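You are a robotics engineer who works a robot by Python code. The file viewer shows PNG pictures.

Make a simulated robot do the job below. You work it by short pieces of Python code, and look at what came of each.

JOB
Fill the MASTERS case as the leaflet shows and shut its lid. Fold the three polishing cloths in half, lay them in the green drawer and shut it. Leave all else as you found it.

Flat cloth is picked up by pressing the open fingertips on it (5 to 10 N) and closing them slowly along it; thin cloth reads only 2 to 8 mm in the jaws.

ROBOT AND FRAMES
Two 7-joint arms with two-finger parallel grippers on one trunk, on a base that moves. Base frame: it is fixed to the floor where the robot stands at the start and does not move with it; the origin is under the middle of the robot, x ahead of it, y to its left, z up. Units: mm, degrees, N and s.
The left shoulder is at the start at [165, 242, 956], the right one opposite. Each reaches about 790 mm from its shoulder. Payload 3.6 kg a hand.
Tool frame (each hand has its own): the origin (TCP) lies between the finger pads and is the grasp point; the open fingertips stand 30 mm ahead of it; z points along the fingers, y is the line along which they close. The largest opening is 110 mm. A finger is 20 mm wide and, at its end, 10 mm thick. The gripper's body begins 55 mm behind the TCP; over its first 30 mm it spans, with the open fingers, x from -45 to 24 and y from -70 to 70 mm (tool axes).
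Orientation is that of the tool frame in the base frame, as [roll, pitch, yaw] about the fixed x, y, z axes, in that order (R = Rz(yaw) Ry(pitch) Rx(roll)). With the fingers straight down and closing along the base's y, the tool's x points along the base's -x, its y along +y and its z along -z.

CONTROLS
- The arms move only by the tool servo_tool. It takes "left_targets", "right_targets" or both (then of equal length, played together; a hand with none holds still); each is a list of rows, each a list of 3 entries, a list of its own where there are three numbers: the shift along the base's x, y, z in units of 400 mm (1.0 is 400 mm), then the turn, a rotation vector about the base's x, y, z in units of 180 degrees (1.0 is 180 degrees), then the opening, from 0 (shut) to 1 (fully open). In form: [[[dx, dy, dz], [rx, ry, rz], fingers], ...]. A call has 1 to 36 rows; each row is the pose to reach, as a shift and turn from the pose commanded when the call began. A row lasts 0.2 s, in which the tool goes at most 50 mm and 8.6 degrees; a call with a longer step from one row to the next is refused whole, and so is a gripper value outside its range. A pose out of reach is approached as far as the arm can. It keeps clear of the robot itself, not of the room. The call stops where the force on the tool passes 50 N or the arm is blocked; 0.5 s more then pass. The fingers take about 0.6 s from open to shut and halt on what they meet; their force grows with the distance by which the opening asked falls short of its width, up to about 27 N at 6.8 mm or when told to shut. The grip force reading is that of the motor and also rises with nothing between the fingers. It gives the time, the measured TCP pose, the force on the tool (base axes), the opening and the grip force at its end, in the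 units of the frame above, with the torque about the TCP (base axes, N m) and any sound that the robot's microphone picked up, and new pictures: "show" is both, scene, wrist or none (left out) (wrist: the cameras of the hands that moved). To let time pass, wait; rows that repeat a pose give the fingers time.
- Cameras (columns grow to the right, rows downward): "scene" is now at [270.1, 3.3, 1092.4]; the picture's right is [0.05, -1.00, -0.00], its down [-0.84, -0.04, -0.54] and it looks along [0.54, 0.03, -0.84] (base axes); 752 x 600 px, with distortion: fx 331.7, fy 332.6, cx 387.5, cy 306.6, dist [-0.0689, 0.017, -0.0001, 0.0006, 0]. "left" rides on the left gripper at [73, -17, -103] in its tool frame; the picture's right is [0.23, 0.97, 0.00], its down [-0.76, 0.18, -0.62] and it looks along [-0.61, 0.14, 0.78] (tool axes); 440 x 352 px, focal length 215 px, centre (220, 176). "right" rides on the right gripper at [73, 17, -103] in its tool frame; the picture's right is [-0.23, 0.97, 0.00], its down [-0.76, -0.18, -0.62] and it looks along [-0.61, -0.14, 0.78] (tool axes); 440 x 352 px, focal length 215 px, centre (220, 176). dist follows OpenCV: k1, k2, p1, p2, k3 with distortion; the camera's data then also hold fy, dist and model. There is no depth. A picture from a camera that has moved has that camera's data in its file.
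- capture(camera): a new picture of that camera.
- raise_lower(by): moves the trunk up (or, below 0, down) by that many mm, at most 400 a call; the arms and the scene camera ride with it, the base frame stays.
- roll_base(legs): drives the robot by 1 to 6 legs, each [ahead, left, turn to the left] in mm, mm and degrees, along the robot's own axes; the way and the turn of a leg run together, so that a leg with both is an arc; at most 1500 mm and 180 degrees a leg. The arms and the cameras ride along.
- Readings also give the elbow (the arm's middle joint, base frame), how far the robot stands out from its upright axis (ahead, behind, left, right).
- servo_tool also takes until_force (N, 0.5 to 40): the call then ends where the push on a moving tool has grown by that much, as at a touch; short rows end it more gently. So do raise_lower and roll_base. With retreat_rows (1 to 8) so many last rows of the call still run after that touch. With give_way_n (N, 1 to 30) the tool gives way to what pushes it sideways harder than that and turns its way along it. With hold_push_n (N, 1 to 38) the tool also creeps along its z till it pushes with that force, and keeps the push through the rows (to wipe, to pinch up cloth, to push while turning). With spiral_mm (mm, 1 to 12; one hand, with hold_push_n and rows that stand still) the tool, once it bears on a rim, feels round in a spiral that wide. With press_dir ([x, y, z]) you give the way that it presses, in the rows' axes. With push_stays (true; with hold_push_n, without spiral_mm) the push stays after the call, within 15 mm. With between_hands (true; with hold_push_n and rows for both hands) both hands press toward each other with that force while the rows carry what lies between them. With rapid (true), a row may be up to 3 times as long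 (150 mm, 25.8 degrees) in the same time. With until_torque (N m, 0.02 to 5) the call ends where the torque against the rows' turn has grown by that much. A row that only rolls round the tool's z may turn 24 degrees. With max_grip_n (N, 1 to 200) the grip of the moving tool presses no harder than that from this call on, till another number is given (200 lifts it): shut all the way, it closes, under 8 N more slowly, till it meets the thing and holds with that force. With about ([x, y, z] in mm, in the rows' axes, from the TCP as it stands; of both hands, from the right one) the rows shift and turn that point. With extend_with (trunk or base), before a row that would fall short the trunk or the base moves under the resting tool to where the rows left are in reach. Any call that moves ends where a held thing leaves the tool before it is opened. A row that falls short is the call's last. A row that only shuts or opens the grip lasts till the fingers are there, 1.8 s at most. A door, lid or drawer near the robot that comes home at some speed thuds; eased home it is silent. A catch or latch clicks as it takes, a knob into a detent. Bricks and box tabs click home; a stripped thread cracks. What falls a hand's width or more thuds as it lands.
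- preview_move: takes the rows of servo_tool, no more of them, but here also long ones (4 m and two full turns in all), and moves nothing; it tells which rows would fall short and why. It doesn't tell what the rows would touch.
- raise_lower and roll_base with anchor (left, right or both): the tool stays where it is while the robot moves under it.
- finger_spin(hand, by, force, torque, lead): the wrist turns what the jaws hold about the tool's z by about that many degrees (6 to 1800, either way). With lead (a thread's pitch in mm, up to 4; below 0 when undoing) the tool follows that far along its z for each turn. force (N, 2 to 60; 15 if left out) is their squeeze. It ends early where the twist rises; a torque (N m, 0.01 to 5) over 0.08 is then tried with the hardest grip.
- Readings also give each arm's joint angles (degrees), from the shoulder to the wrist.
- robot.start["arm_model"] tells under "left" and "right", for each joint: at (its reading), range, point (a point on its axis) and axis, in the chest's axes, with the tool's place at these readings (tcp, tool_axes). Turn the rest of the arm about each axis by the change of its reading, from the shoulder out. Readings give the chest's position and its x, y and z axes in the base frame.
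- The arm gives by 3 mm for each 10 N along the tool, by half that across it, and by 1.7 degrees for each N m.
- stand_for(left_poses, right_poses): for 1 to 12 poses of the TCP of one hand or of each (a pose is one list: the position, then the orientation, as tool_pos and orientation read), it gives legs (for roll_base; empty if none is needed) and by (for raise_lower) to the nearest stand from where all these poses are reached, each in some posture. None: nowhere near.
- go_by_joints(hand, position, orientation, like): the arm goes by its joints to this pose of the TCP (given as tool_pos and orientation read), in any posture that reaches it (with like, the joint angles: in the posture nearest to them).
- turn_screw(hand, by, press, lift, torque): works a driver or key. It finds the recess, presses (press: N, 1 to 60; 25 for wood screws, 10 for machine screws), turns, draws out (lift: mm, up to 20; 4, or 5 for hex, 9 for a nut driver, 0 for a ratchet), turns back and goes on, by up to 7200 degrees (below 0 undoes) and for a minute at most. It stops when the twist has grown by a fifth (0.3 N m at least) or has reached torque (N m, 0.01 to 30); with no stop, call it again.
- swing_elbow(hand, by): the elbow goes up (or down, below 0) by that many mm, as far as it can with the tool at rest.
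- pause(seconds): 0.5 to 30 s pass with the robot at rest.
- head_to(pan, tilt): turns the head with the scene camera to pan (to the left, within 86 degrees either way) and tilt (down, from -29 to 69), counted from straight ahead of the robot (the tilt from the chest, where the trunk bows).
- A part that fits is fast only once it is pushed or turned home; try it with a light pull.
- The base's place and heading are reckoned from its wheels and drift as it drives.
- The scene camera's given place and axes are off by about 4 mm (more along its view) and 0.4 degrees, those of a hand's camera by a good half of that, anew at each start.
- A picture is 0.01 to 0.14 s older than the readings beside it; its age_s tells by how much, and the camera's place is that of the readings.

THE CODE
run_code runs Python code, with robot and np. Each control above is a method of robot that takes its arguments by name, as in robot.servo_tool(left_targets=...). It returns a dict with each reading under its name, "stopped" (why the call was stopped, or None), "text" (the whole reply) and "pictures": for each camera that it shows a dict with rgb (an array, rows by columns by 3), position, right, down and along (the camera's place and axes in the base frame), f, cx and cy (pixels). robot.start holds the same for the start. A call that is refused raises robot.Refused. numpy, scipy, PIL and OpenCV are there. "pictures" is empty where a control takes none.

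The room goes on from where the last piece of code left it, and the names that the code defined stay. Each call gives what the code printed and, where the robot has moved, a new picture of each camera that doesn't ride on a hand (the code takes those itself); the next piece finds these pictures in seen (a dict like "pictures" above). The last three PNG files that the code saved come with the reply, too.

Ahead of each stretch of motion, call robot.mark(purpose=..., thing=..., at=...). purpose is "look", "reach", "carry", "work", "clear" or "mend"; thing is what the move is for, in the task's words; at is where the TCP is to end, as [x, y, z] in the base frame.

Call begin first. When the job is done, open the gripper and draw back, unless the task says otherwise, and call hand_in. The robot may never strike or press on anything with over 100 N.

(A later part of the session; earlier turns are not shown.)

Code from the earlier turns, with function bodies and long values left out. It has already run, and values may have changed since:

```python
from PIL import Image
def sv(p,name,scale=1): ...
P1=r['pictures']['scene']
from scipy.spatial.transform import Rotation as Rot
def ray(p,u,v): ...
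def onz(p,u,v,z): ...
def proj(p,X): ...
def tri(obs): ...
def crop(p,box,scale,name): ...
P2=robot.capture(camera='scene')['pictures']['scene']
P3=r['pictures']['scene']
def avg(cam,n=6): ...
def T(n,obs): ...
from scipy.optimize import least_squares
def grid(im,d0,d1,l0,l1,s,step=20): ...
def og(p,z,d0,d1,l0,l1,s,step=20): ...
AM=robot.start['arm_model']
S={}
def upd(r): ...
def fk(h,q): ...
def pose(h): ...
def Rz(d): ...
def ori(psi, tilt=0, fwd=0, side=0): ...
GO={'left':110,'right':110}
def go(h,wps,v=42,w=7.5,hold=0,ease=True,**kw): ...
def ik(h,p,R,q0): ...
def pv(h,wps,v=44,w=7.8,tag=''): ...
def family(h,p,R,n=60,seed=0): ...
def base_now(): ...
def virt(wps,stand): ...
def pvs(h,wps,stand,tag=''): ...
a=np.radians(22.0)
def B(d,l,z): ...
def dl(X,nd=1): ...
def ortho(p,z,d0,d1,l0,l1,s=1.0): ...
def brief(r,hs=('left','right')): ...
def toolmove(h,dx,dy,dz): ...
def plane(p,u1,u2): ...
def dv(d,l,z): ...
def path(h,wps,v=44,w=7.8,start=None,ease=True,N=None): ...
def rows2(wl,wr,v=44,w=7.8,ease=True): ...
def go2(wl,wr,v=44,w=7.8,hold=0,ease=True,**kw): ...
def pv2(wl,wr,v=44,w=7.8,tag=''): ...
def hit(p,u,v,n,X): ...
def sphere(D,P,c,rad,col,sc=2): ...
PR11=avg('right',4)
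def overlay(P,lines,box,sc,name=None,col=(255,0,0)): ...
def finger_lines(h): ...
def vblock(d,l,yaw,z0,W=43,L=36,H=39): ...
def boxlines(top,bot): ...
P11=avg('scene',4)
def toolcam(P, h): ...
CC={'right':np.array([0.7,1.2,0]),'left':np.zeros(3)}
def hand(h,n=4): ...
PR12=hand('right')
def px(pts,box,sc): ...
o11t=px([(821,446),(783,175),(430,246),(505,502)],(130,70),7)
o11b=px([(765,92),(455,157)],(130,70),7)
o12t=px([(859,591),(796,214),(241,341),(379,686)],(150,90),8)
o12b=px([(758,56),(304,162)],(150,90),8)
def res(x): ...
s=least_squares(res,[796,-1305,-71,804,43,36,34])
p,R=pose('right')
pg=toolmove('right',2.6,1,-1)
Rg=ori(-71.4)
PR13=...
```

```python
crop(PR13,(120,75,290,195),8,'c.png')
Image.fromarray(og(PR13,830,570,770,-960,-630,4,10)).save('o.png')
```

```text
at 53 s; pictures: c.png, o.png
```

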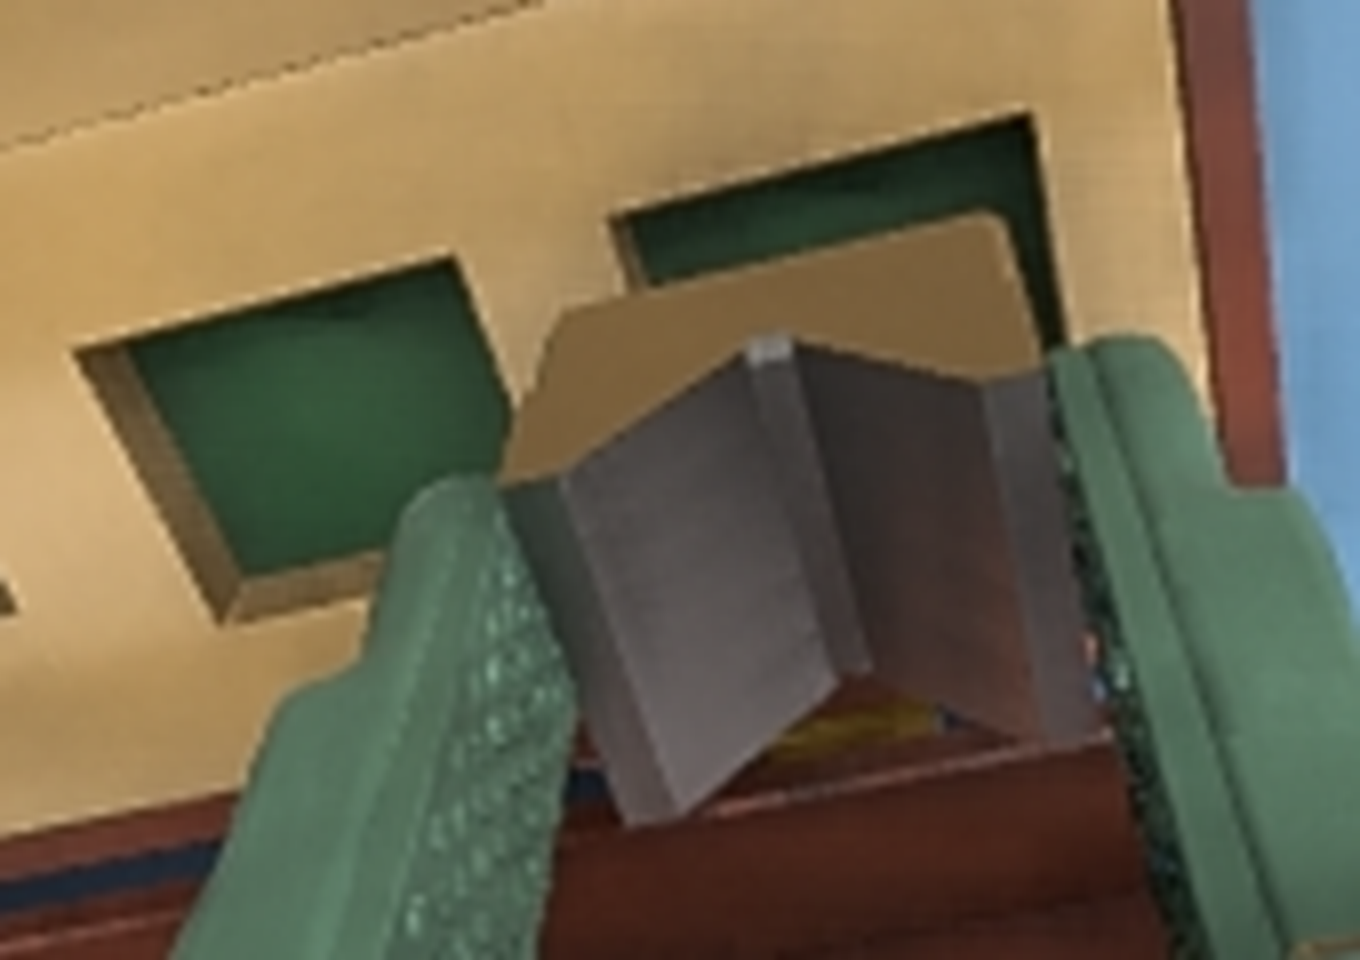

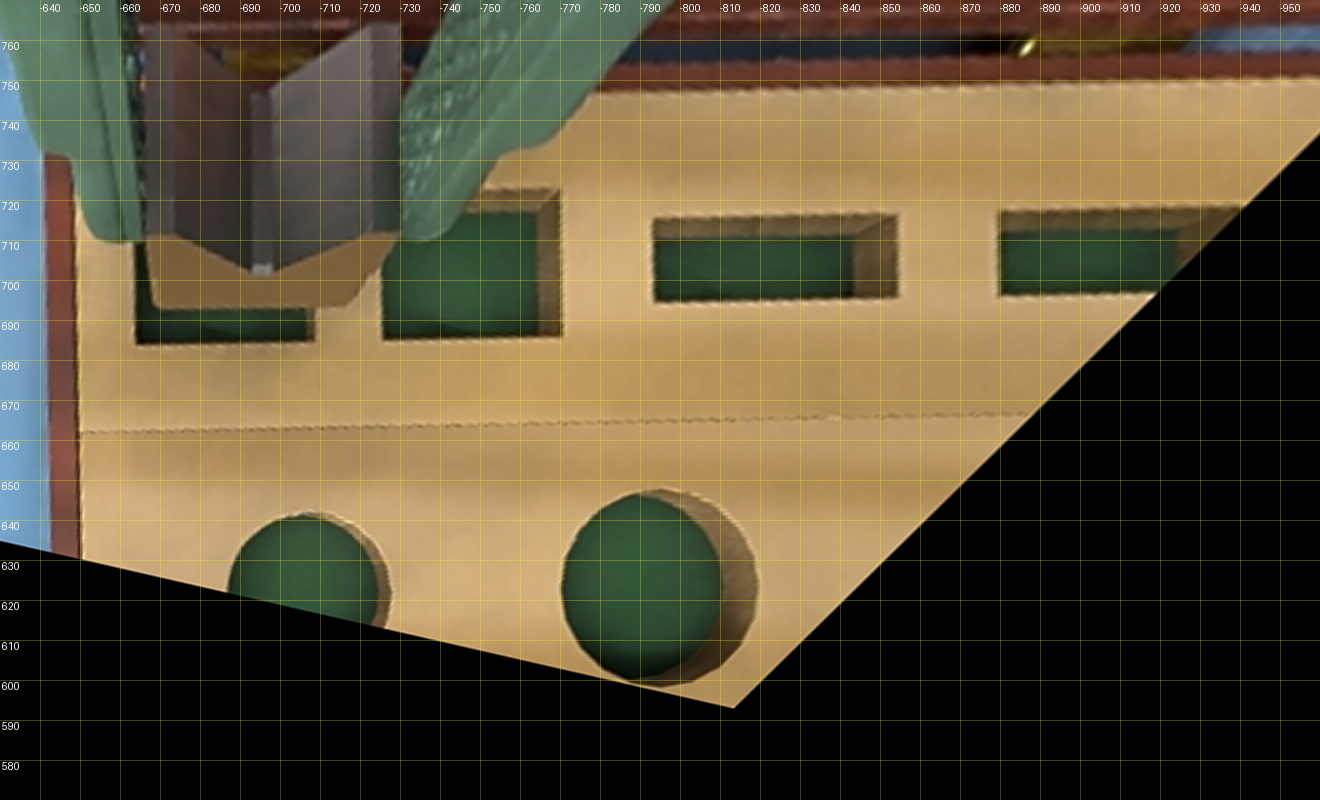

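```python
p,R=pose('right'); z_h=p[2]
Rp=Rz(0.8)*R
r=go('right',[(p+dv(1.5,3.6,-18),Rp,0)],v=20)
p1,R1=pose('right')
r=go('right',[(p1+dv(0,0,-25),R1,0)],v=4,ease=False,until_force=6)
print('sunk',z_h-pose('right')[0][2])
PR14=hand('right'); crop(PR14,(120,75,290,195),8,'c.png')
```

```text
t 54.0 stopped: None
right dl [ 700.8 -686.3  887.3] ori [-179.7, -0.3, -157.2] F [-0.2, -0.4, -3.0] Tq [0.05, 0.0, 0.0] open 43.7 gf 27.6 q [110.0, 24.0, -101.2, 87.9, -113.8, 98.2, -118.3] elb [ 684. -972. 1117.]
  | right joints allow a turn about the tool's z of: [310.0, -50.0]
t 55.8 stopped: stopped in row 6 (right hand): the force on the tool changed by as much as was asked; the commanded pose now lies on the row's line, as far along as the tool got
right dl [ 699.9 -686.1  873.4] ori [179.8, -0.2, -157.0] F [-1.8, 1.3, -3.0] Tq [0.06, 0.08, 0.07] open 43.7 gf 27.7 q [108.4, 24.3, -101.5, 88.2, -114.5, 96.3, -117.4] elb [ 685. -973. 1109.]
  | right joints allow a turn about the tool's z of: [310.0, -50.0]
  | stopped in row 6 (right hand): the force on the tool changed by as much as was asked; the commanded pose now lies on the row's line, as far along as the tool got
sunk 32.39999999999998
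at 56 s; pictures: scene, c.png
```

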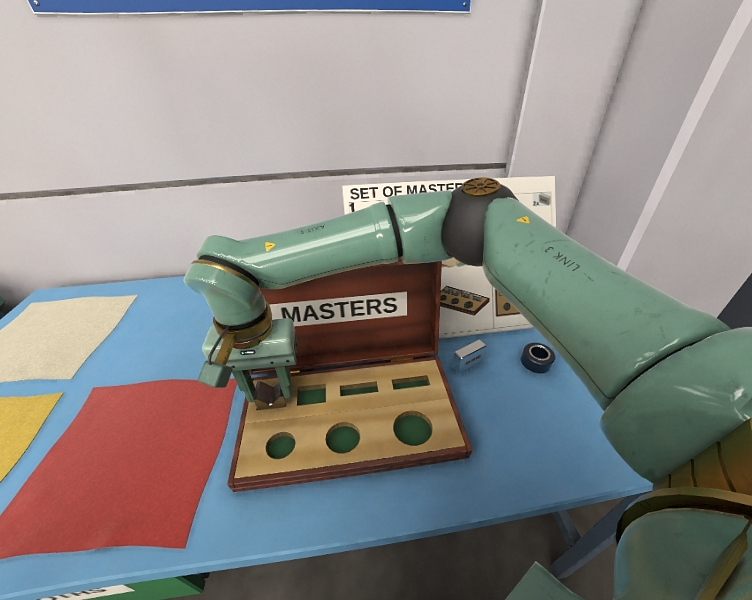

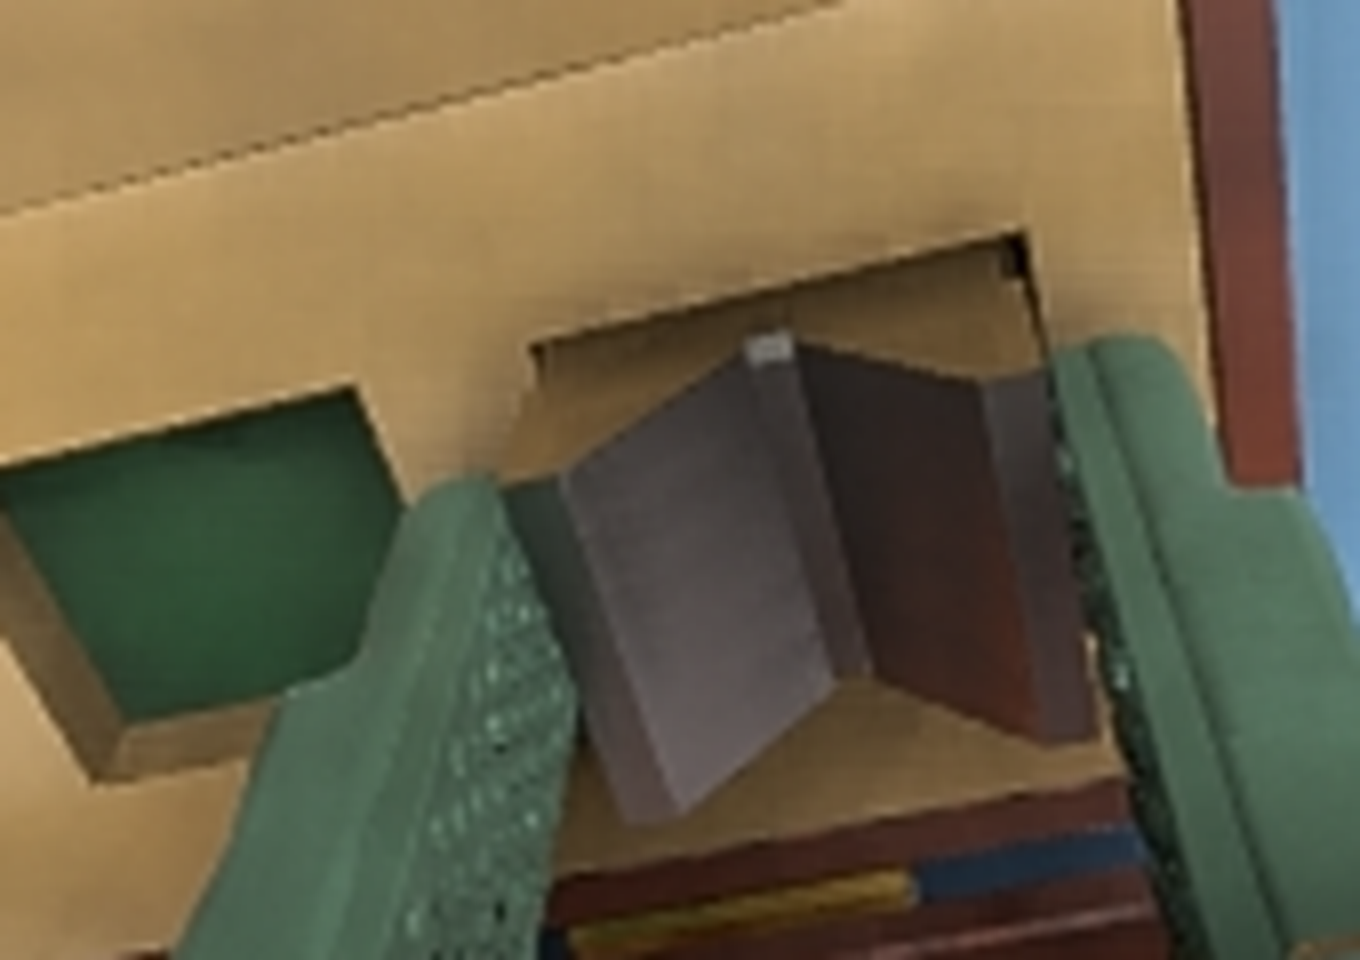

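```python
bx=(120,75)
for n,u13,u14 in [('V1 FL',(1031,113),(1026,230)),('V1 FR',(609,214),(529,345)),('V2 FL',(458,255),(357,385)),('V2 BR',(221,623),(94,783)),('V2 BR floor',(243,577),(126,724))]:
    T(n,[(PR13,*px(u13,bx,8)),(PR14,*px(u14,bx,8))])
Image.fromarray(og(PR14,832,640,770,-860,-630,6,10)).save('o.png')
```

```text
V1 FL [ 869.3 -381.9  829.4] [0.2, 0.2] [ 684.1 -663.8  829.4]
V1 FR [ 884.4 -422.8  835.1] [0.1, 0.1] [ 682.8 -707.4  835.1]
V2 FL [ 893.6 -438.6  829.1] [0.2, 0.2] [ 685.4 -725.5  829.1]
V2 BR [ 944.2 -465.7  830.1] [0.1, 0.1] [ 722.1 -769.5  830.1]
V2 BR floor [ 944.8 -465.9  818.5] [0.2, 0.2] [ 722.6 -769.9  818.5]
at 56 s; pictures: o.png
```

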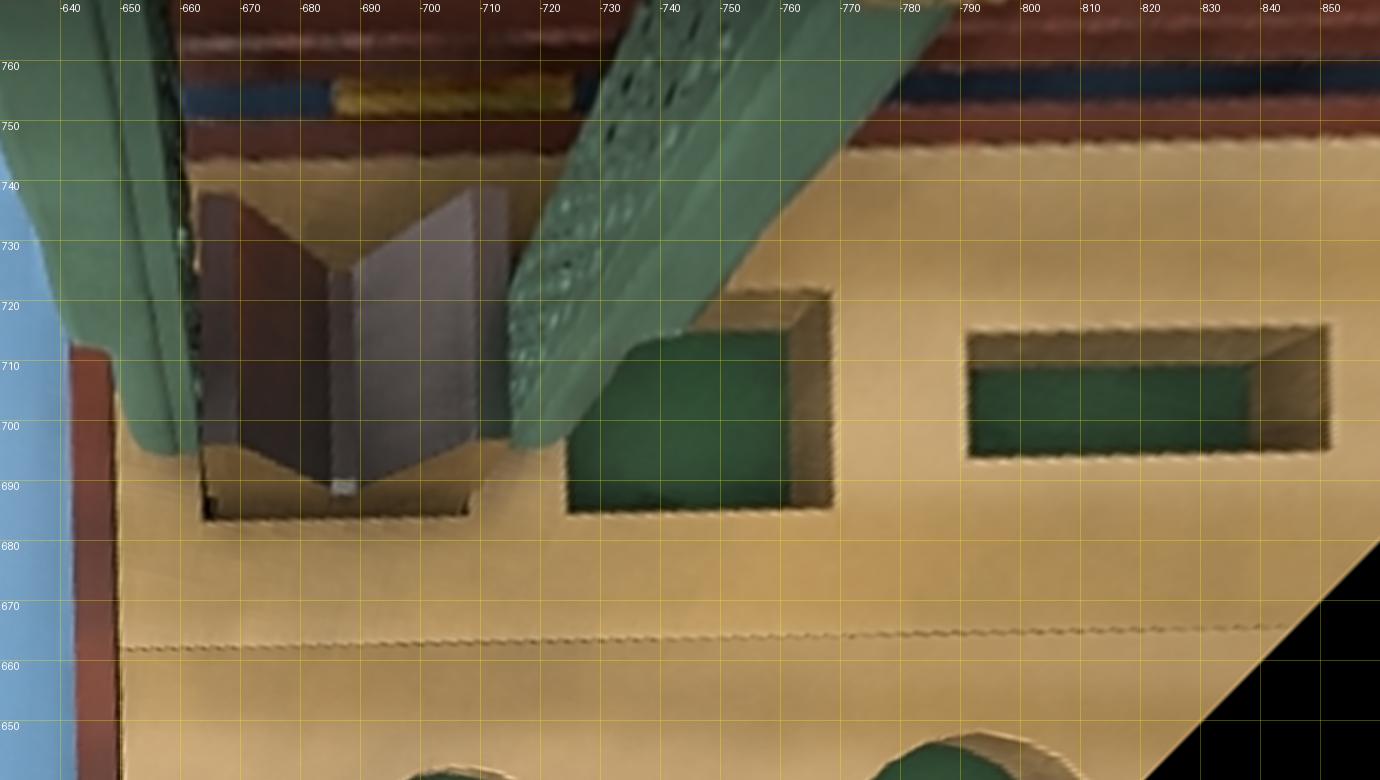

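```python
robot.mark(purpose='clear',thing='V-block',at=B(660,-720,960).round().tolist())
p,R=pose('right'); GO['right']=0
rows=[[(dv(0,0,-3)/400).tolist(),[0,0,0],0.0],[(dv(0,0,-3)/400).tolist(),[0,0,0],52/110]]
rows+=path('right',[(p+dv(0,0,30),R,52),(B(660,-720,960),ori(-10),60)],start=(p,R,52))
r=upd(robot.servo_tool(right_targets=rows)); GO['right']=60; brief(r,('right',))
PR15=hand('right'); sv(PR15,'right.png',3)
```

```text
t 57.5 stopped: None
right dl [ 660.9 -721.2  960.3] ori [-179.7, 0.4, -168.0] F [-0.1, -0.1, 0.2] Tq [0.01, 0.0, 0.0] open 58.7 gf 0.0 q [118.5, 30.2, -97.8, 102.1, -111.6, 106.0, -103.3] elb [  683. -1008.  1159.]
  | right joints allow a turn about the tool's z of: [300.0, -70.0]
at 58 s; pictures: scene, right.png
```

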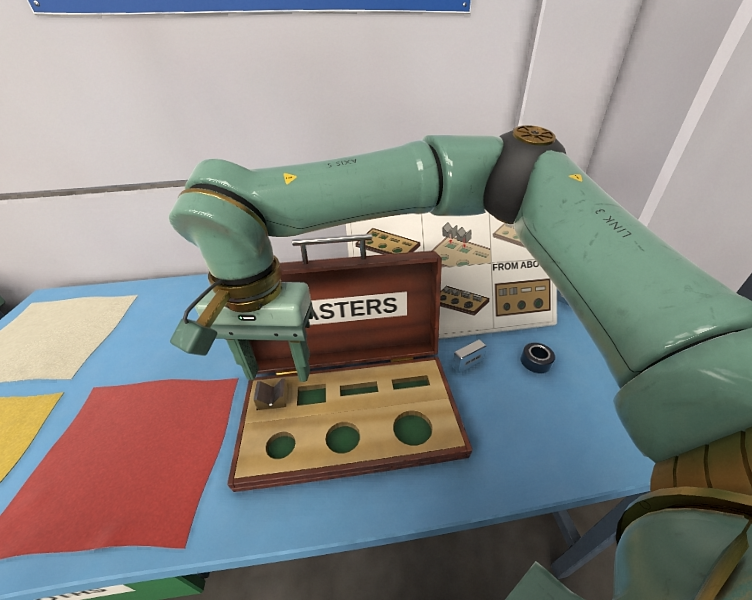

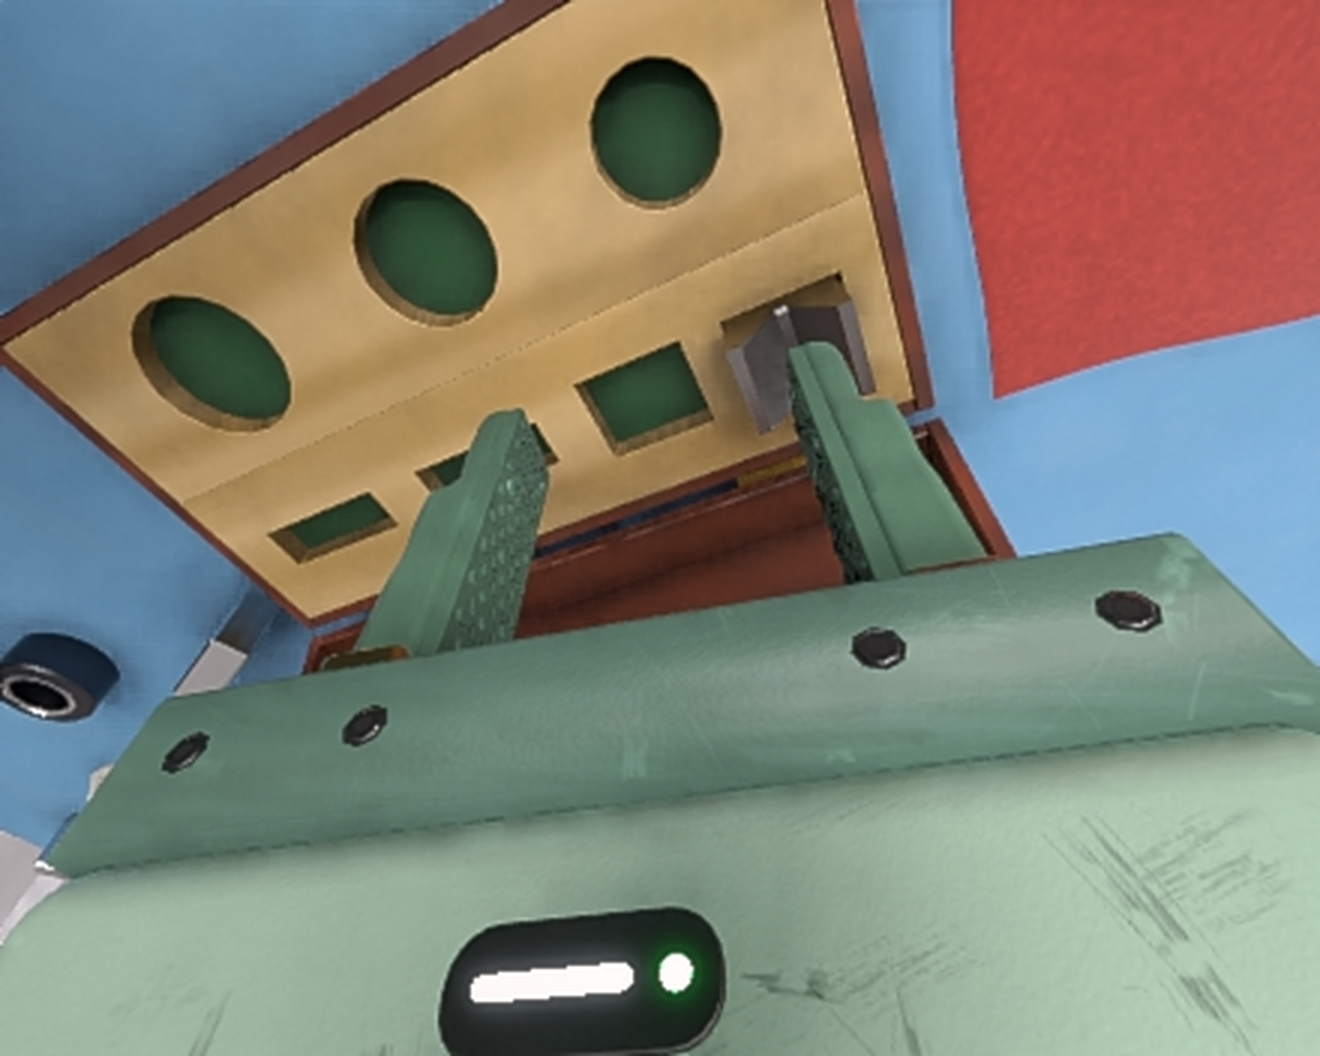

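```python
import contextlib
@contextlib.contextmanager
def at_stand(d,l,hd,by):
    old=(S['chest position'],S['chest axes'])
    bow=np.radians(24.16-0.0885*by+0.0000817*by*by); Q=Rz(np.degrees(a)+hd)
    S['chest position']=B(d,l,964+by)+Q.apply([362*np.sin(bow),0,0])
    S['chest axes']=(Q*Rot.from_euler('y',bow)).as_matrix().T
    try: yield
    finally: S['chest position'],S['chest axes']=old
def leaf_pts():
    s=np.linspace(0,1,28); ll=np.linspace(-825,-1243,43)
    return np.array([B(822+150*u,l,808+266*u) for u in s for l in ll])
LEAF=leaf_pts()
def segd(P,A,Bq):
    v=Bq-A; t=np.clip((P-A)@v/(v@v),0,1); return np.linalg.norm(P-A-t[:,None]*v,axis=1)
def boxd(P,p,R,lo,hi):
    X=(P-p)@R; return np.linalg.norm(np.maximum(0,np.maximum(np.array(lo)-X,X-np.array(hi))),axis=1)
def clear(h,q,OB=None):
    OB=LEAF if OB is None else OB
    p,R,pts=fk(h,q); sy=1 if h=='right' else -1
    c={'fore':(segd(OB,pts[3],pts[5])-39).min(),'wrist':(np.linalg.norm(OB-pts[5],axis=1)-57).min(),'neck':(segd(OB,pts[5],p-90*R[:,2])-43).min(),
       'body':boxd(OB,p,R,(-45,-70,-105),(28,70,-55)).min(),'cam':(np.linalg.norm(OB-(p+R@[78,17*sy,-110]),axis=1)-28).min(),'elb':(np.linalg.norm(OB-pts[3],axis=1)-60).min()}
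    return {k:int(v) for k,v in c.items()}
def swivel(h,p,R,q0,zs):
    rg=np.array(AM[h]['range']); out=[]
    for z in zs:
        def f(q):
            pp,RR,pts=fk(h,q); return np.r_[pp-p,np.degrees((Rot.from_matrix(RR)*R.inv()).as_rotvec())*5,(pts[3][2]-z)*0.1,(q-q0)*0.002]
        s=least_squares(f,np.clip(q0,rg[:,0]+1,rg[:,1]-1),bounds=(rg[:,0],rg[:,1])); q=s.x
        out.append((q.round(0),np.linalg.norm(s.fun[:6]).round(1),dl(fk(h,q)[2][3],0),clear(h,q)))
    return out
qr=np.array([117,100,-97,80,-133,117,-50.])
for st in [(365,-1150,60,260),(350,-1160,50,260),(330,-1180,45,200),(365,-1150,60,330)]:
    with at_stand(*st):
        print('stand',st,'shoulder',dl(fk('right',qr)[2][1],0))
        for n,p,R in [('V',B(1087,-1222,857),ori(-157)),('ring',B(1062,-1111,852),ori(-170))]:
            for o in swivel('right',p,R,qr,np.array([-60,0,60])+960+st[3]): print('  ',n,*o)
```

```text
stand (365, -1150, 60, 260) shoulder [  605. -1218.  1222.]
   V [ 119.   91. -147.   75.  -98.   66.   -0.] 0.3 [  884. -1358.  1203.] {'fore': 19, 'wrist': 60, 'neck': 74, 'body': 95, 'cam': 192, 'elb': 133}
   V [-24.  94. -11.  75. -89.  60.   0.] 0.0 [  891. -1346.  1220.] {'fore': 22, 'wrist': 61, 'neck': 75, 'body': 95, 'cam': 193, 'elb': 136}
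   V [-53. 122. -25.  75. -12.  36. -31.] 0.0 [  913. -1224.  1278.] {'fore': 36, 'wrist': 61, 'neck': 75, 'body': 95, 'cam': 193, 'elb': 152}
   ring [  40.   79.  -56.   78. -117.   78.   25.] 0.0 [  896. -1316.  1160.] {'fore': -13, 'wrist': 38, 'neck': 52, 'body': 86, 'cam': 174, 'elb': 76}
   ring [ 110.   76. -144.   78.  -91.   59.   30.] 0.0 [  911. -1283.  1220.] {'fore': 8, 'wrist': 38, 'neck': 52, 'body': 86, 'cam': 174, 'elb': 102}
   ring [ 111.   75. -147.   78.  -90.   58.   30.] 0.2 [  912. -1280.  1223.] {'fore': 9, 'wrist': 38, 'neck': 52, 'body': 86, 'cam': 174, 'elb': 104}
stand (350, -1160, 50, 260) shoulder [  574. -1268.  1222.]
   V [  65.   72.  -81.   62. -111.   79.   -6.] 0.0 [  865. -1369.  1160.] {'fore': 9, 'wrist': 61, 'neck': 75, 'body': 95, 'cam': 193, 'elb': 126}
   V [ 105.   65. -147.   62.  -74.   59.   -5.] 0.0 [  882. -1330.  1220.] {'fore': 17, 'wrist': 61, 'neck': 75, 'body': 95, 'cam': 193, 'elb': 132}
   V [ 105.   65. -147.   63.  -74.   59.   -5.] 0.4 [  881. -1331.  1220.] {'fore': 17, 'wrist': 60, 'neck': 74, 'body': 95, 'cam': 192, 'elb': 132}
   ring [  78.   60.  -96.   63. -110.   77.   21.] 0.0 [  880. -1302.  1160.] {'fore': -17, 'wrist': 38, 'neck': 52, 'body': 86, 'cam': 174, 'elb': 79}
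   ring [ 103.   51. -146.   63.  -71.   57.   21.] 0.0 [  888. -1258.  1220.] {'fore': 2, 'wrist': 38, 'neck': 52, 'body': 86, 'cam': 174, 'elb': 109}
   ring [ 103.   51. -147.   63.  -71.   56.   21.] 0.5 [  888. -1257.  1222.] {'fore': 3, 'wrist': 38, 'neck': 52, 'body': 86, 'cam': 174, 'elb': 110}
stand (330, -1180, 45, 200) shoulder [  557. -1294.  1161.]
   V [  74.   65.  -72.   61. -126.   96.  -12.] 0.0 [  852. -1382.  1100.] {'fore': 9, 'wrist': 61, 'neck': 75, 'body': 95, 'cam': 193, 'elb': 122}
   V [ 105.   63. -125.   61.  -93.   77.   -6.] 0.0 [  863. -1366.  1160.] {'fore': 8, 'wrist': 61, 'neck': 75, 'body': 95, 'cam': 193, 'elb': 125}
   V [ 115.   57. -147.   61.  -76.   68.   -7.] 0.2 [  865. -1346.  1186.] {'fore': 9, 'wrist': 60, 'neck': 74, 'body': 95, 'cam': 192, 'elb': 126}
   ring [  82.   53.  -82.   60. -124.   95.   13.] 0.0 [  864. -1314.  1100.] {'fore': -33, 'wrist': 38, 'neck': 52, 'body': 86, 'cam': 174, 'elb': 68}
   ring [ 104.   49. -126.   60.  -91.   75.   19.] 0.0 [  871. -1294.  1160.] {'fore': -18, 'wrist': 38, 'neck': 52, 'body': 86, 'cam': 174, 'elb': 82}
   ring [ 112.   43. -147.   60.  -70.   66.   17.] 0.3 [  869. -1270.  1188.] {'fore': -10, 'wrist': 38, 'neck': 52, 'body': 86, 'cam': 174, 'elb': 96}
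stand (365, -1150, 60, 330) shoulder [  596. -1233.  1293.]
   V [ 50.  78. -90.  60. -88.  57.  -3.] 0.0 [  888. -1326.  1230.] {'fore': 21, 'wrist': 61, 'neck': 75, 'body': 95, 'cam': 193, 'elb': 135}
   V [  89.   73. -147.   60.  -60.   45.   -8.] 0.3 [  902. -1291.  1259.] {'fore': 29, 'wrist': 60, 'neck': 74, 'body': 95, 'cam': 192, 'elb': 143}
   V [  89.   73. -147.   60.  -60.   45.   -8.] 0.8 [  902. -1292.  1259.] {'fore': 29, 'wrist': 60, 'neck': 74, 'body': 94, 'cam': 192, 'elb': 144}
   ring [  72.   68. -114.   63.  -90.   56.   26.] 0.0 [  902. -1262.  1230.] {'fore': 8, 'wrist': 38, 'neck': 52, 'body': 86, 'cam': 174, 'elb': 112}
   ring [  90.   61. -147.   63.  -65.   44.   22.] 0.3 [  907. -1227.  1258.] {'fore': 15, 'wrist': 38, 'neck': 52, 'body': 86, 'cam': 174, 'elb': 134}
   ring [  90.   62. -147.   63.  -65.   44.   23.] 0.8 [  907. -1228.  1258.] {'fore': 15, 'wrist': 37, 'neck': 51, 'body': 86, 'cam': 174, 'elb': 135}
at 58 s; pictures: none, as the robot has not moved
```

```python
qr=np.array([100,80,-90,70,-110,90,-90.])
for st in [(365,-1150,60,260),(340,-1180,45,200),(320,-1200,40,160),(300,-1220,35,130)]:
    with at_stand(*st):
        print('stand',st,'shoulder',dl(fk('right',qr)[2][1],0),'leg dist',np.hypot(st[0]-540,st[1]+1405).round())
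        for n,c,R in [('V t0',B(1087,-1222,835),ori(-67)),('V t20',B(1087,-1222,835),ori(-67,-20)),('V t35',B(1087,-1222,835),ori(-67,-35)),('ring 35',B(1062,-1111,830),ori(-90,-35)),('ring 48',B(1062,-1111,830),ori(-90,-48)),('ring 48b',B(1062,-1111,830),ori(-78,-48))]:
            for o in swivel('right',c-R.apply([0,0,20]),R,qr,np.array([-70,-10])+960+st[3]): print('  ',n,o[0],o[1],o[2],min(o[3].values()),min(o[3],key=o[3].get))
```

```text
stand (365, -1150, 60, 260) shoulder [  605. -1218.  1222.] leg dist 309.0
   V t0 [ 118.   91. -147.   74.  -97.   65.  -90.] 0.4 [  885. -1357.  1203.] 18 fore
   V t0 [-15.  91. -17.  74. -94.  63. -90.] 0.0 [  888. -1352.  1210.] 19 fore
   V t20 [ -22.   77.    8.   60.  -90.   79. -118.] 0.0 [  866. -1376.  1150.] 51 fore
   V t20 [ 107.   88. -147.   60.  -54.   64. -124.] 0.0 [  889. -1349.  1202.] 51 fore
   V t35 [  14.   80.  -46.   41.  -54.   85. -145.] 0.0 [  883. -1344.  1150.] 59 fore
   V t35 [  82.   79. -147.   41.  -15.   82. -157.] 0.6 [  901. -1310.  1179.] 47 fore
   ring 35 [-26.  77.   4.  76. -68.  48. -85.] 0.0 [  863. -1380.  1150.] 10 fore
   ring 35 [ 106.   88. -147.   76.  -30.   37. -102.] 0.0 [  889. -1349.  1202.] 2 fore
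   ring 48 [ -24.   78.   -6.   70.  -31.   47. -116.] 0.0 [  864. -1378.  1150.] 33 fore
   ring 48 [  94.   85. -147.   70.    9.   47. -141.] 0.1 [  894. -1336.  1196.] 17 fore
   ring 48b [  14.   80.  -49.   58.  -30.   63. -132.] 0.0 [  882. -1344.  1150.] 25 fore
   ring 48b [  88.   78. -147.   59.    4.   64. -150.] 0.2 [  904. -1303.  1186.] 8 fore
stand (340, -1180, 45, 200) shoulder [  567. -1294.  1161.] leg dist 301.0
   V t0 [  67.   66.  -63.   65. -131.   99. -101.] 0.0 [  857. -1392.  1090.] 13 fore
   V t0 [ 100.   66. -116.   65. -101.   80.  -94.] 0.0 [  869. -1380.  1150.] 12 fore
   V t20 [  65.   67.  -62.   53. -105.   93. -116.] 0.0 [  854. -1399.  1090.] 60 fore
   V t20 [ 102.   66. -127.   53.  -66.   76. -117.] 0.0 [  868. -1382.  1150.] 54 fore
   V t35 [  72.   64.  -77.   36.  -81.   96. -135.] 0.0 [  861. -1379.  1090.] 78 fore
   V t35 [  99.   59. -147.   37.  -28.   87. -145.] 0.3 [  874. -1352.  1134.] 62 fore
   ring 35 [ 65.  69. -72.  71. -82.  59. -75.] 0.0 [  851. -1408.  1090.] 21 fore
   ring 35 [ 102.   66. -127.   71.  -47.   45.  -85.] 0.0 [  867. -1386.  1150.] 12 fore
   ring 48 [ 64.  71. -78.  68. -52.  51. -95.] 0.0 [  846. -1419.  1090.] 49 fore
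   ring 48 [ 104.   65. -140.   68.   -8.   45. -118.] 0.0 [  867. -1384.  1150.] 36 fore
   ring 48b [  73.   65.  -89.   54.  -50.   68. -115.] 0.0 [  859. -1383.  1090.] 44 fore
   ring 48b [ 102.   57. -147.   54.   -5.   65. -134.] 0.1 [  876. -1343.  1144.] 24 fore
stand (320, -1200, 40, 160) shoulder [  548. -1324.  1120.] leg dist 301.0
   V t0 [  78.   54.  -60.   58. -143.  110. -109.] 0.0 [  847. -1384.  1050.] 14 fore
   V t0 [ 101.   56. -106.   58. -108.   91.  -99.] 0.0 [  855. -1383.  1110.] 9 fore
   V t20 [  77.   56.  -57.   46. -121.  105. -121.] 0.0 [  846. -1392.  1050.] 59 fore
   V t20 [ 103.   56. -116.   46.  -76.   86. -118.] 0.0 [  855. -1387.  1110.] 54 fore
   V t35 [  79.   51.  -58.   27. -109.  110. -138.] 0.0 [  850. -1368.  1050.] 72 fore
   V t35 [ 102.   48. -147.   28.  -31.   96. -144.] 0.4 [  859. -1353.  1096.] 62 fore
   ring 35 [ 76.  60. -71.  66. -90.  69. -74.] 0.0 [  840. -1411.  1050.] 24 fore
   ring 35 [ 103.   59. -117.   66.  -58.   54.  -79.] 0.0 [  852. -1399.  1110.] 17 fore
   ring 48 [ 75.  63. -77.  65. -64.  58. -88.] 0.0 [  835. -1428.  1050.] 53 fore
   ring 48 [ 104.   60. -127.   65.  -25.   48. -104.] 0.0 [  850. -1406.  1110.] 44 fore
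   ring 48b [  80.   56.  -82.   49.  -63.   76. -109.] 0.0 [  846. -1389.  1050.] 49 fore
   ring 48b [ 105.   50. -140.   49.  -14.   69. -126.] 0.0 [  859. -1358.  1110.] 32 fore
stand (300, -1220, 35, 130) shoulder [  526. -1357.  1089.] leg dist 303.0
   V t0 [  84.   38.  -48.   44. -164.  121. -122.] 0.0 [  831. -1356.  1021.] 4 fore
   V t0 [ 103.   42. -100.   43. -113.   99. -107.] 0.0 [  839. -1367.  1080.] 3 fore
   V t20 [  84.   35.  -28.   28. -164.  122. -137.] 0.1 [  832. -1349.  1024.] 40 fore
   V t20 [ 105.   40. -118.   28.  -74.   96. -126.] 0.0 [  839. -1361.  1080.] 42 fore
   V t35 [  99.   35. -146.   10.  -34.  108. -146.] 9.7 [  836. -1343.  1044.] 57 fore
   V t35 [ 101.   36. -146.   13.  -33.  106. -145.] 9.7 [  837. -1347.  1051.] 59 fore
   ring 35 [ 84.  47. -68.  56. -99.  78. -77.] 0.0 [  828. -1401.  1020.] 22 fore
   ring 35 [ 104.   47. -111.   56.  -62.   62.  -80.] 0.0 [  837. -1395.  1080.] 16 fore
   ring 48 [ 83.  51. -76.  56. -72.  65. -86.] 0.0 [  824. -1424.  1020.] 53 fore
   ring 48 [ 105.   49. -121.   56.  -31.   54.  -99.] 0.0 [  835. -1409.  1080.] 45 fore
   ring 48b [  86.   42.  -75.   36.  -76.   86. -111.] 0.0 [  831. -1373.  1020.] 42 fore
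   ring 48b [ 107.   36. -147.   36.   -8.   78. -127.] 0.0 [  839. -1344.  1080.] 24 fore
at 58 s; pictures: none, as the robot has not moved
```

```python
print('leg foot P3',dl(onz(P3,893/2,1172/2,0)),'ringM P3',dl(onz(P3,429.5,445.5,834)),'ringM P11',dl(onz(P11,651,398,834)),'ringL P11',dl(onz(P11,539.5,352,834)))
print('edge P11',dl(onz(P11,100,579,800)),dl(onz(P11,640,490,800)))
for st in [(300,-1160,40,130),(315,-1150,45,160),(320,-1150,52,170),(300,-1170,48,130)]:
    with at_stand(*st):
        print('stand',st,'shoulder',dl(fk('right',qr)[2][1],0),'leg dist',np.hypot(st[0]-540,st[1]+1405).round())
        for n,c,R in [('V t20',B(1087,-1222,835),ori(-67,-20)),('V t28',B(1087,-1222,835),ori(-67,-28)),('ring 48',B(1062,-1111,830),ori(-90,-48)),('ring 48c',B(1062,-1111,830),ori(-100,-48))]:
            for o in swivel('right',c-R.apply([0,0,20]),R,qr,np.array([-70,-10])+960+st[3]): print('  ',n,o[0],o[1],o[2],min(o[3].values()),min(o[3],key=o[3].get))
```

```text
leg foot P3 [  526.4 -1391.2     0. ] ringM P3 [  599.8 -1293.    834. ] ringM P11 [  602.2 -1282.5   834. ] ringL P11 [  725.2 -1153.5   834. ]
edge P11 [ 491.3 -514.9  800. ] [  490.4 -1189.7   800. ]
stand (300, -1160, 40, 130) shoulder [  537. -1277.  1089.] leg dist 343.0
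   V t20 [  76.   56.  -40.   42. -140.  119. -134.] 0.0 [  833. -1352.  1020.] 41 fore
   V t20 [ 103.   61. -105.   42.  -88.   97. -126.] 0.0 [  839. -1360.  1080.] 42 fore
   V t28 [  77.   52.  -30.   31. -147.  125. -145.] 0.0 [  837. -1334.  1020.] 44 fore
   V t28 [ 106.   56. -123.   31.  -65.   99. -138.] 0.0 [  844. -1340.  1080.] 46 fore
   ring 48 [ 70.  67. -62.  65. -73.  68. -91.] 0.0 [  813. -1407.  1020.] 46 fore
   ring 48 [ 106.   67. -118.   65.  -38.   57. -101.] 0.0 [  827. -1395.  1080.] 39 fore
   ring 48c [ 63.  71. -57.  75. -76.  56. -72.] 0.0 [  802. -1429.  1020.] 40 fore
   ring 48c [ 105.   72. -115.   75.  -44.   43.  -83.] 0.0 [  816. -1419.  1080.] 35 fore
stand (315, -1150, 45, 160) shoulder [  553. -1254.  1120.] leg dist 340.0
   V t20 [  63.   67.  -44.   49. -121.  108. -127.] 0.0 [  837. -1366.  1050.] 47 fore
   V t20 [ 103.   70. -114.   49.  -79.   89. -124.] 0.0 [  846. -1363.  1110.] 43 fore
   V t28 [  66.   66.  -46.   40. -115.  110. -135.] 0.0 [  841. -1355.  1050.] 55 fore
   V t28 [ 105.   66. -129.   40.  -59.   91. -137.] 0.0 [  852. -1345.  1110.] 48 fore
   ring 48 [ 53.  74. -54.  68. -65.  63. -94.] 0.0 [  819. -1403.  1050.] 43 fore
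   ring 48 [ 106.   74. -128.   68.  -29.   53. -109.] 0.0 [  837. -1385.  1110.] 35 fore
   ring 48c [ 38.  77. -40.  77. -69.  50. -76.] 0.0 [  807. -1424.  1050.] 37 fore
   ring 48c [ 107.   79. -125.   77.  -34.   39.  -92.] 0.0 [  826. -1408.  1110.] 32 fore
stand (320, -1150, 52, 170) shoulder [  566. -1227.  1130.] leg dist 337.0
   V t20 [  33.   76.  -17.   54. -117.  105. -126.] 0.0 [  838. -1367.  1060.] 46 fore
   V t20 [ 104.   82. -116.   54.  -79.   86. -123.] 0.0 [  849. -1362.  1120.] 42 fore
   V t28 [  39.   75.  -25.   45. -108.  107. -134.] 0.0 [  842. -1358.  1060.] 56 fore
   V t28 [ 107.   79. -130.   45.  -61.   89. -136.] 0.0 [  856. -1347.  1120.] 49 fore
   ring 48 [  5.  78.  -9.  71. -63.  62. -97.] 0.0 [  820. -1398.  1060.] 41 fore
   ring 48 [ 115.   85. -139.   71.  -29.   53. -111.] 0.0 [  841. -1378.  1120.] 33 fore
   ring 48c [ 128.   91. -147.   80.  -37.   39.  -93.] 0.4 [  824. -1404.  1113.] 30 fore
   ring 48c [ 18.  91. -39.  80. -32.  39. -96.] 0.0 [  827. -1400.  1119.] 30 fore
stand (300, -1170, 48, 130) shoulder [  551. -1253.  1089.] leg dist 336.0
   V t20 [  60.   69.  -29.   50. -133.  117. -130.] 0.0 [  836. -1363.  1020.] 47 fore
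   V t20 [ 102.   75. -101.   50.  -91.   97. -123.] 0.0 [  841. -1369.  1080.] 47 fore
   V t28 [  63.   67.  -29.   41. -129.  119. -138.] 0.0 [  839. -1354.  1020.] 55 fore
   V t28 [ 105.   73. -112.   41.  -76.   98. -134.] 0.0 [  846. -1358.  1080.] 55 fore
   ring 48 [ 39.  76. -31.  70. -73.  68. -90.] 0.0 [  814. -1408.  1020.] 47 fore
   ring 48 [ 107.   80. -118.   70.  -42.   57. -100.] 0.0 [  828. -1398.  1080.] 41 fore
   ring 48c [ 21.  78. -14.  80. -76.  56. -72.] 0.0 [  801. -1428.  1020.] 40 fore
   ring 48c [ 108.   85. -118.   80.  -47.   43.  -83.] 0.0 [  816. -1419.  1080.] 35 fore
at 58 s; pictures: none, as the robot has not moved
```

```python
def P6d(p,R): return list(map(float,p))+list(map(float,R.as_euler('xyz',degrees=True)))
RV=ori(-67,-22); pV=B(1087,-1222,835)-RV.apply([0,0,20])
RS=ori(-90,-46); pS=B(1062,-1111,830)-RS.apply([0,0,20])
for ps in ([P6d(pV,RV),P6d(pS,RS)],[P6d(B(1130,-1000,850),ori(-90))]):
    r_=robot.stand_for(right_poses=ps); print(r_['text'] if isinstance(r_,dict) else r_)
print(dl(base_now()[0]),base_now()[1]-22)
stand=(300,-1145,43)
wp=[(B(800,-1150,1000),ori(-30),60),(B(900,-1370,960),ori(-67,-10),60),(B(1060,-1340,940),RV,60),(pV+dv(0,0,60),RV,60),(pV,RV,60),(pV+dv(0,0,60),RV,36),(B(1050,-1340,930),RV,36),(B(850,-1350,930),ori(-80,-22),36),(B(720,-1050,940),ori(-90,-22),36),(B(702,-755,872),ori(-90,-22),36)]
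pvs('right',wp,stand,'V')
wp=[(B(800,-1150,1000),ori(-30),60),(B(900,-1370,960),ori(-80,-25),60),(B(1060,-1330,920),RS,60),(pS+dv(0,-30,50),RS,60),(pS,RS,60),(pS+dv(0,-10,40),RS,36),(B(1050,-1330,900),RS,36),(B(850,-1350,930),ori(-100,-46),36),(B(700,-1050,940),ori(-100,-46),36),(B(620,-720,860),ori(-90,-46),36)]
pvs('right',wp,stand,'ring')
```

```text
legs: [[75.0, -225.0, 0.0], [0.0, 0.0, 15.0]]
by: 0.0
legs: [[225.0, -75.0, 0.0], [0.0, 0.0, 30.0]]
by: 100.0
[ 166.5 -870.7    0. ] 29.6
V (300, -1145, 43) 23 rows: (row 17: joint 4 at its end (1 is at the shoulder); short by 8.0 mm and 0.0 degrees; another po
ring (300, -1145, 43) 26 rows: (row 20: joint 2, 4 at its end (1 is at the shoulder); short by 69.0 mm and 0.0 degrees; anothe
at 58 s; pictures: scene
```

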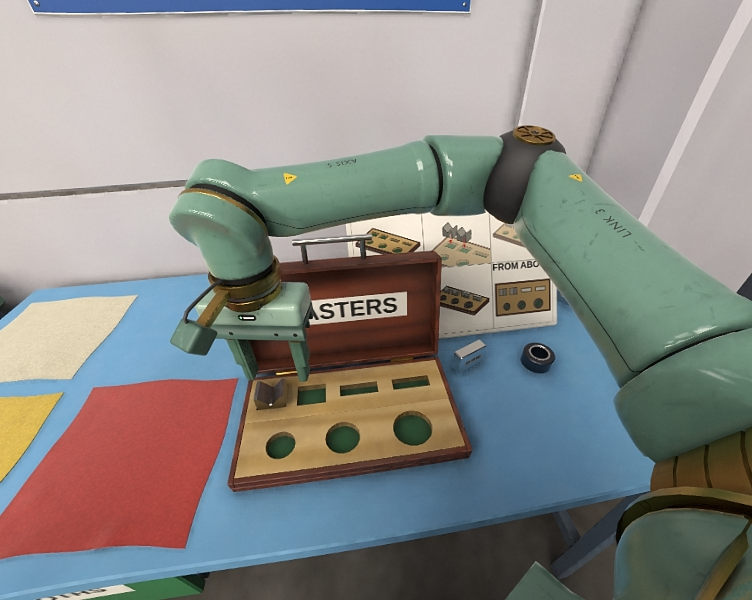

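```python
crop(P11,(200,215,480,390),5,'c.png')
def onl(p,u,v,l):
    o,d=ray(p,u,v); n=dv(0,1,0); return dl(o+d*((B(0,l,0)-o)@n)/(d@n))
def ond(p,u,v,dd):
    o,d=ray(p,u,v); n=dv(1,0,0); return dl(o+d*((B(dd,0,0)-o)@n)/(d@n))
print(dl(P11['position']))
print('TL rim',onl(P11,223.5,276,-648),'TR rim',onl(P11,441,260,-973),'TL back',onl(P11,229,265,-648),'TR back',onl(P11,434,250,-973))
print('BL rim',onl(P11,249,372,-648),'BR rim',onl(P11,437,352,-973))
T('barL',[(P1,240+262/6,100+275/6),(P2,277,240.5)]); T('barR',[(P1,240+462/6,100+240/6),(P2,303,230.5)])
```

```text
[ 358.9 -824.8 1258. ]
TL rim [ 787.9 -648.  1001.9] TR rim [ 792.5 -973.   997.3] TL back [ 821.1 -648.  1000.7] TR back [ 833.7 -973.   992.7]
BL rim [ 753.1 -648.   833.9] BR rim [ 757.3 -973.   829.7]
barL [1044.6 -439.  1029.2] [0.2, 0.2] [ 825.2 -782.4 1029.2]
barR [1055.6 -535.2 1033.1] [0.5, 0.5] [ 799.4 -875.7 1033.1]
at 58 s; pictures: c.png
```

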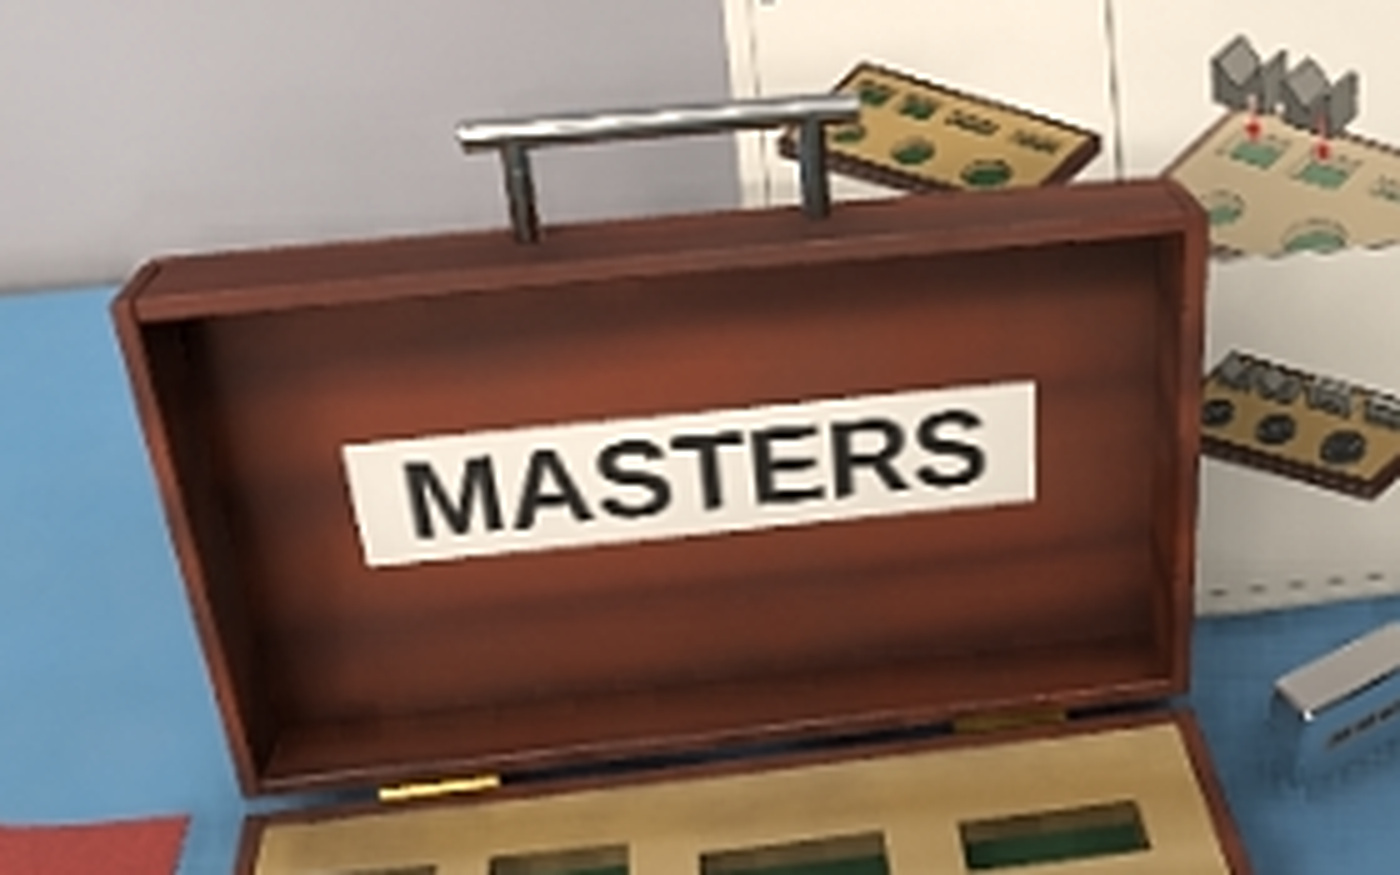

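```python
def lid_pts():
    P=[]; u=np.array([np.sin(np.radians(11.5)),np.cos(np.radians(11.5))]); w=np.array([u[1],-u[0]])
    for l in np.linspace(-646,-972,34):
        for s in np.linspace(0,178,19):
            for t in ([0,10,20,30,40] if (l in(-646,-972) or s in(0,178)) else [34]):
                x=np.array([756,833])+u*s+w*t; P.append(B(x[0],l,x[1]))
    for l in np.linspace(-750,-870,13): P.append(B(810,l,1044)); P.append(B(822,l,1044))
    return np.array(P)
LID=lid_pts()
STRUT=np.array([B(d,-1158,z) for d in np.linspace(830,1005,18) for z in np.linspace(806,1000,20) if z<806+(1005-d)*2.2 and d>822+(z-808)*.564])
OBS=np.vstack([LEAF,LID,STRUT])
def clear(h,q,OB=None,op=60):
    OB=OBS if OB is None else OB
    p,R,pts=fk(h,q); sy=1 if h=='right' else -1
    c={'fore':(segd(OB,pts[3],pts[5])-39).min(),'wrist':(np.linalg.norm(OB-pts[5],axis=1)-57).min(),'neck':(segd(OB,pts[5],p-90*R[:,2])-43).min(),
       'body':boxd(OB,p,R,(-45,-70,-105),(28,70,-55)).min(),'cam':(np.linalg.norm(OB-(p+R@[78,17*sy,-110]),axis=1)-28).min(),'elb':(np.linalg.norm(OB-pts[3],axis=1)-60).min(),
       'fing':boxd(OB,p,R,(-12,-op/2-18,-55),(12,op/2+18,30)).min()}
    return {k:int(v) for k,v in c.items()}
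def simpath(h,wps,start=None,q0=None,dz=0,verbose=False):
    st=start or (*pose(h),GO[h]); rows=path(h,wps,start=st); q=np.array(q0 if q0 is not None else S[h+'_joint angles'],float); rg=np.array(AM[h]['range']); out=[]
    zs=fk(h,q)[2][1][2]
    for i,rw in enumerate(rows):
        p=st[0]+np.array(rw[0])*400; R=Rot.from_rotvec(np.array(rw[1])*np.pi)*st[1]; zw=(p-190*R.as_matrix()[:,2])[2]; ze=zs+0.45*(zw-zs)+dz; qq=q.copy()
        def f(q):
            pp,RR,pts=fk(h,q); return np.r_[pp-p,np.degrees((Rot.from_matrix(RR)*R.inv()).as_rotvec())*5,(pts[3][2]-ze)*0.05,(q-qq)*0.01]
        s=least_squares(f,np.clip(q,rg[:,0]+.5,rg[:,1]-.5),bounds=(rg[:,0],rg[:,1]),max_nfev=25); q=s.x
        c=clear(h,q,op=rw[2]*110); k=min(c,key=c.get); out.append((i+1,c[k],k,round(np.linalg.norm(s.fun[:6]))))
        if verbose: print(i+1,dl(p,0),q.round(0),dl(fk(h,q)[2][3],0),k,c[k],out[-1][3])
    print('clearance:',' '.join('%d:%d%s%s'%(i,c,k[0],'!' if e>3 else '') for i,c,k,e in out))
    return q
stand=(300,-1145,43)
w0=(B(793,-1204,1000),ori(-50),60)
wpA=[(B(880,-1380,975),ori(-67,-10),60),(B(1050,-1345,950),RV,60),(pV+dv(0,0,60),RV,60),(pV,RV,60)]
wpB=[(pV+dv(0,0,50),RV,36),(B(1050,-1335,915),RV,36),(B(850,-1340,915),ori(-80,-15),36),(B(775,-1150,915),ori(-95,-10),36),(B(685,-1000,915),ori(-95,-22),36),(B(695,-760,905),ori(-90,-22),36),(B(702,-755,872),ori(-90,-22),36)]
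with at_stand(*stand,130):
    for dz in(-30,40):
        simpath('right',wpA+wpB,start=w0,q0=[117,100,-97,110,-133,117,-130.],dz=dz)
pvs('right',[w0]+wpA+wpB,stand,'V')
```

```text
clearance: 1:62f 2:53f 3:57f 4:72f 5:88b 6:83c 7:69c 8:66c 9:74c 10:73c 11:74c 12:60f 13:42f 14:43f 15:42f 16:59f 17:75c 18:74c 19:65c 20:49c 21:43c 22:50c 23:67c 24:45f 25:22f 26:26f 27:35f 28:46f 29:60c! 30:35c! 31:36c! 32:26b! 33:34b 34:33b 35:41b 36:37b 37:32b 38:18f 39:7f
clearance: 1:62f 2:53f 3:57f 4:72f 5:88b 6:83c 7:69c 8:66c 9:74c 10:73c 11:74c 12:67f 13:42f 14:36f 15:40f 16:62f 17:75c 18:74c 19:65c 20:49c 21:43c 22:50c 23:67c 24:45f 25:22f 26:26f 27:35f 28:46f 29:60c! 30:35c! 31:36c! 32:26b! 33:34b 34:33b 35:41b 36:37b 37:32b 38:25b 39:19f
V (300, -1145, 43) 23 rows: (row 18: joint 4 at its end (1 is at the shoulder); short by 70.0 mm and 3.0 degrees; another p
at 58 s; pictures: scene
```

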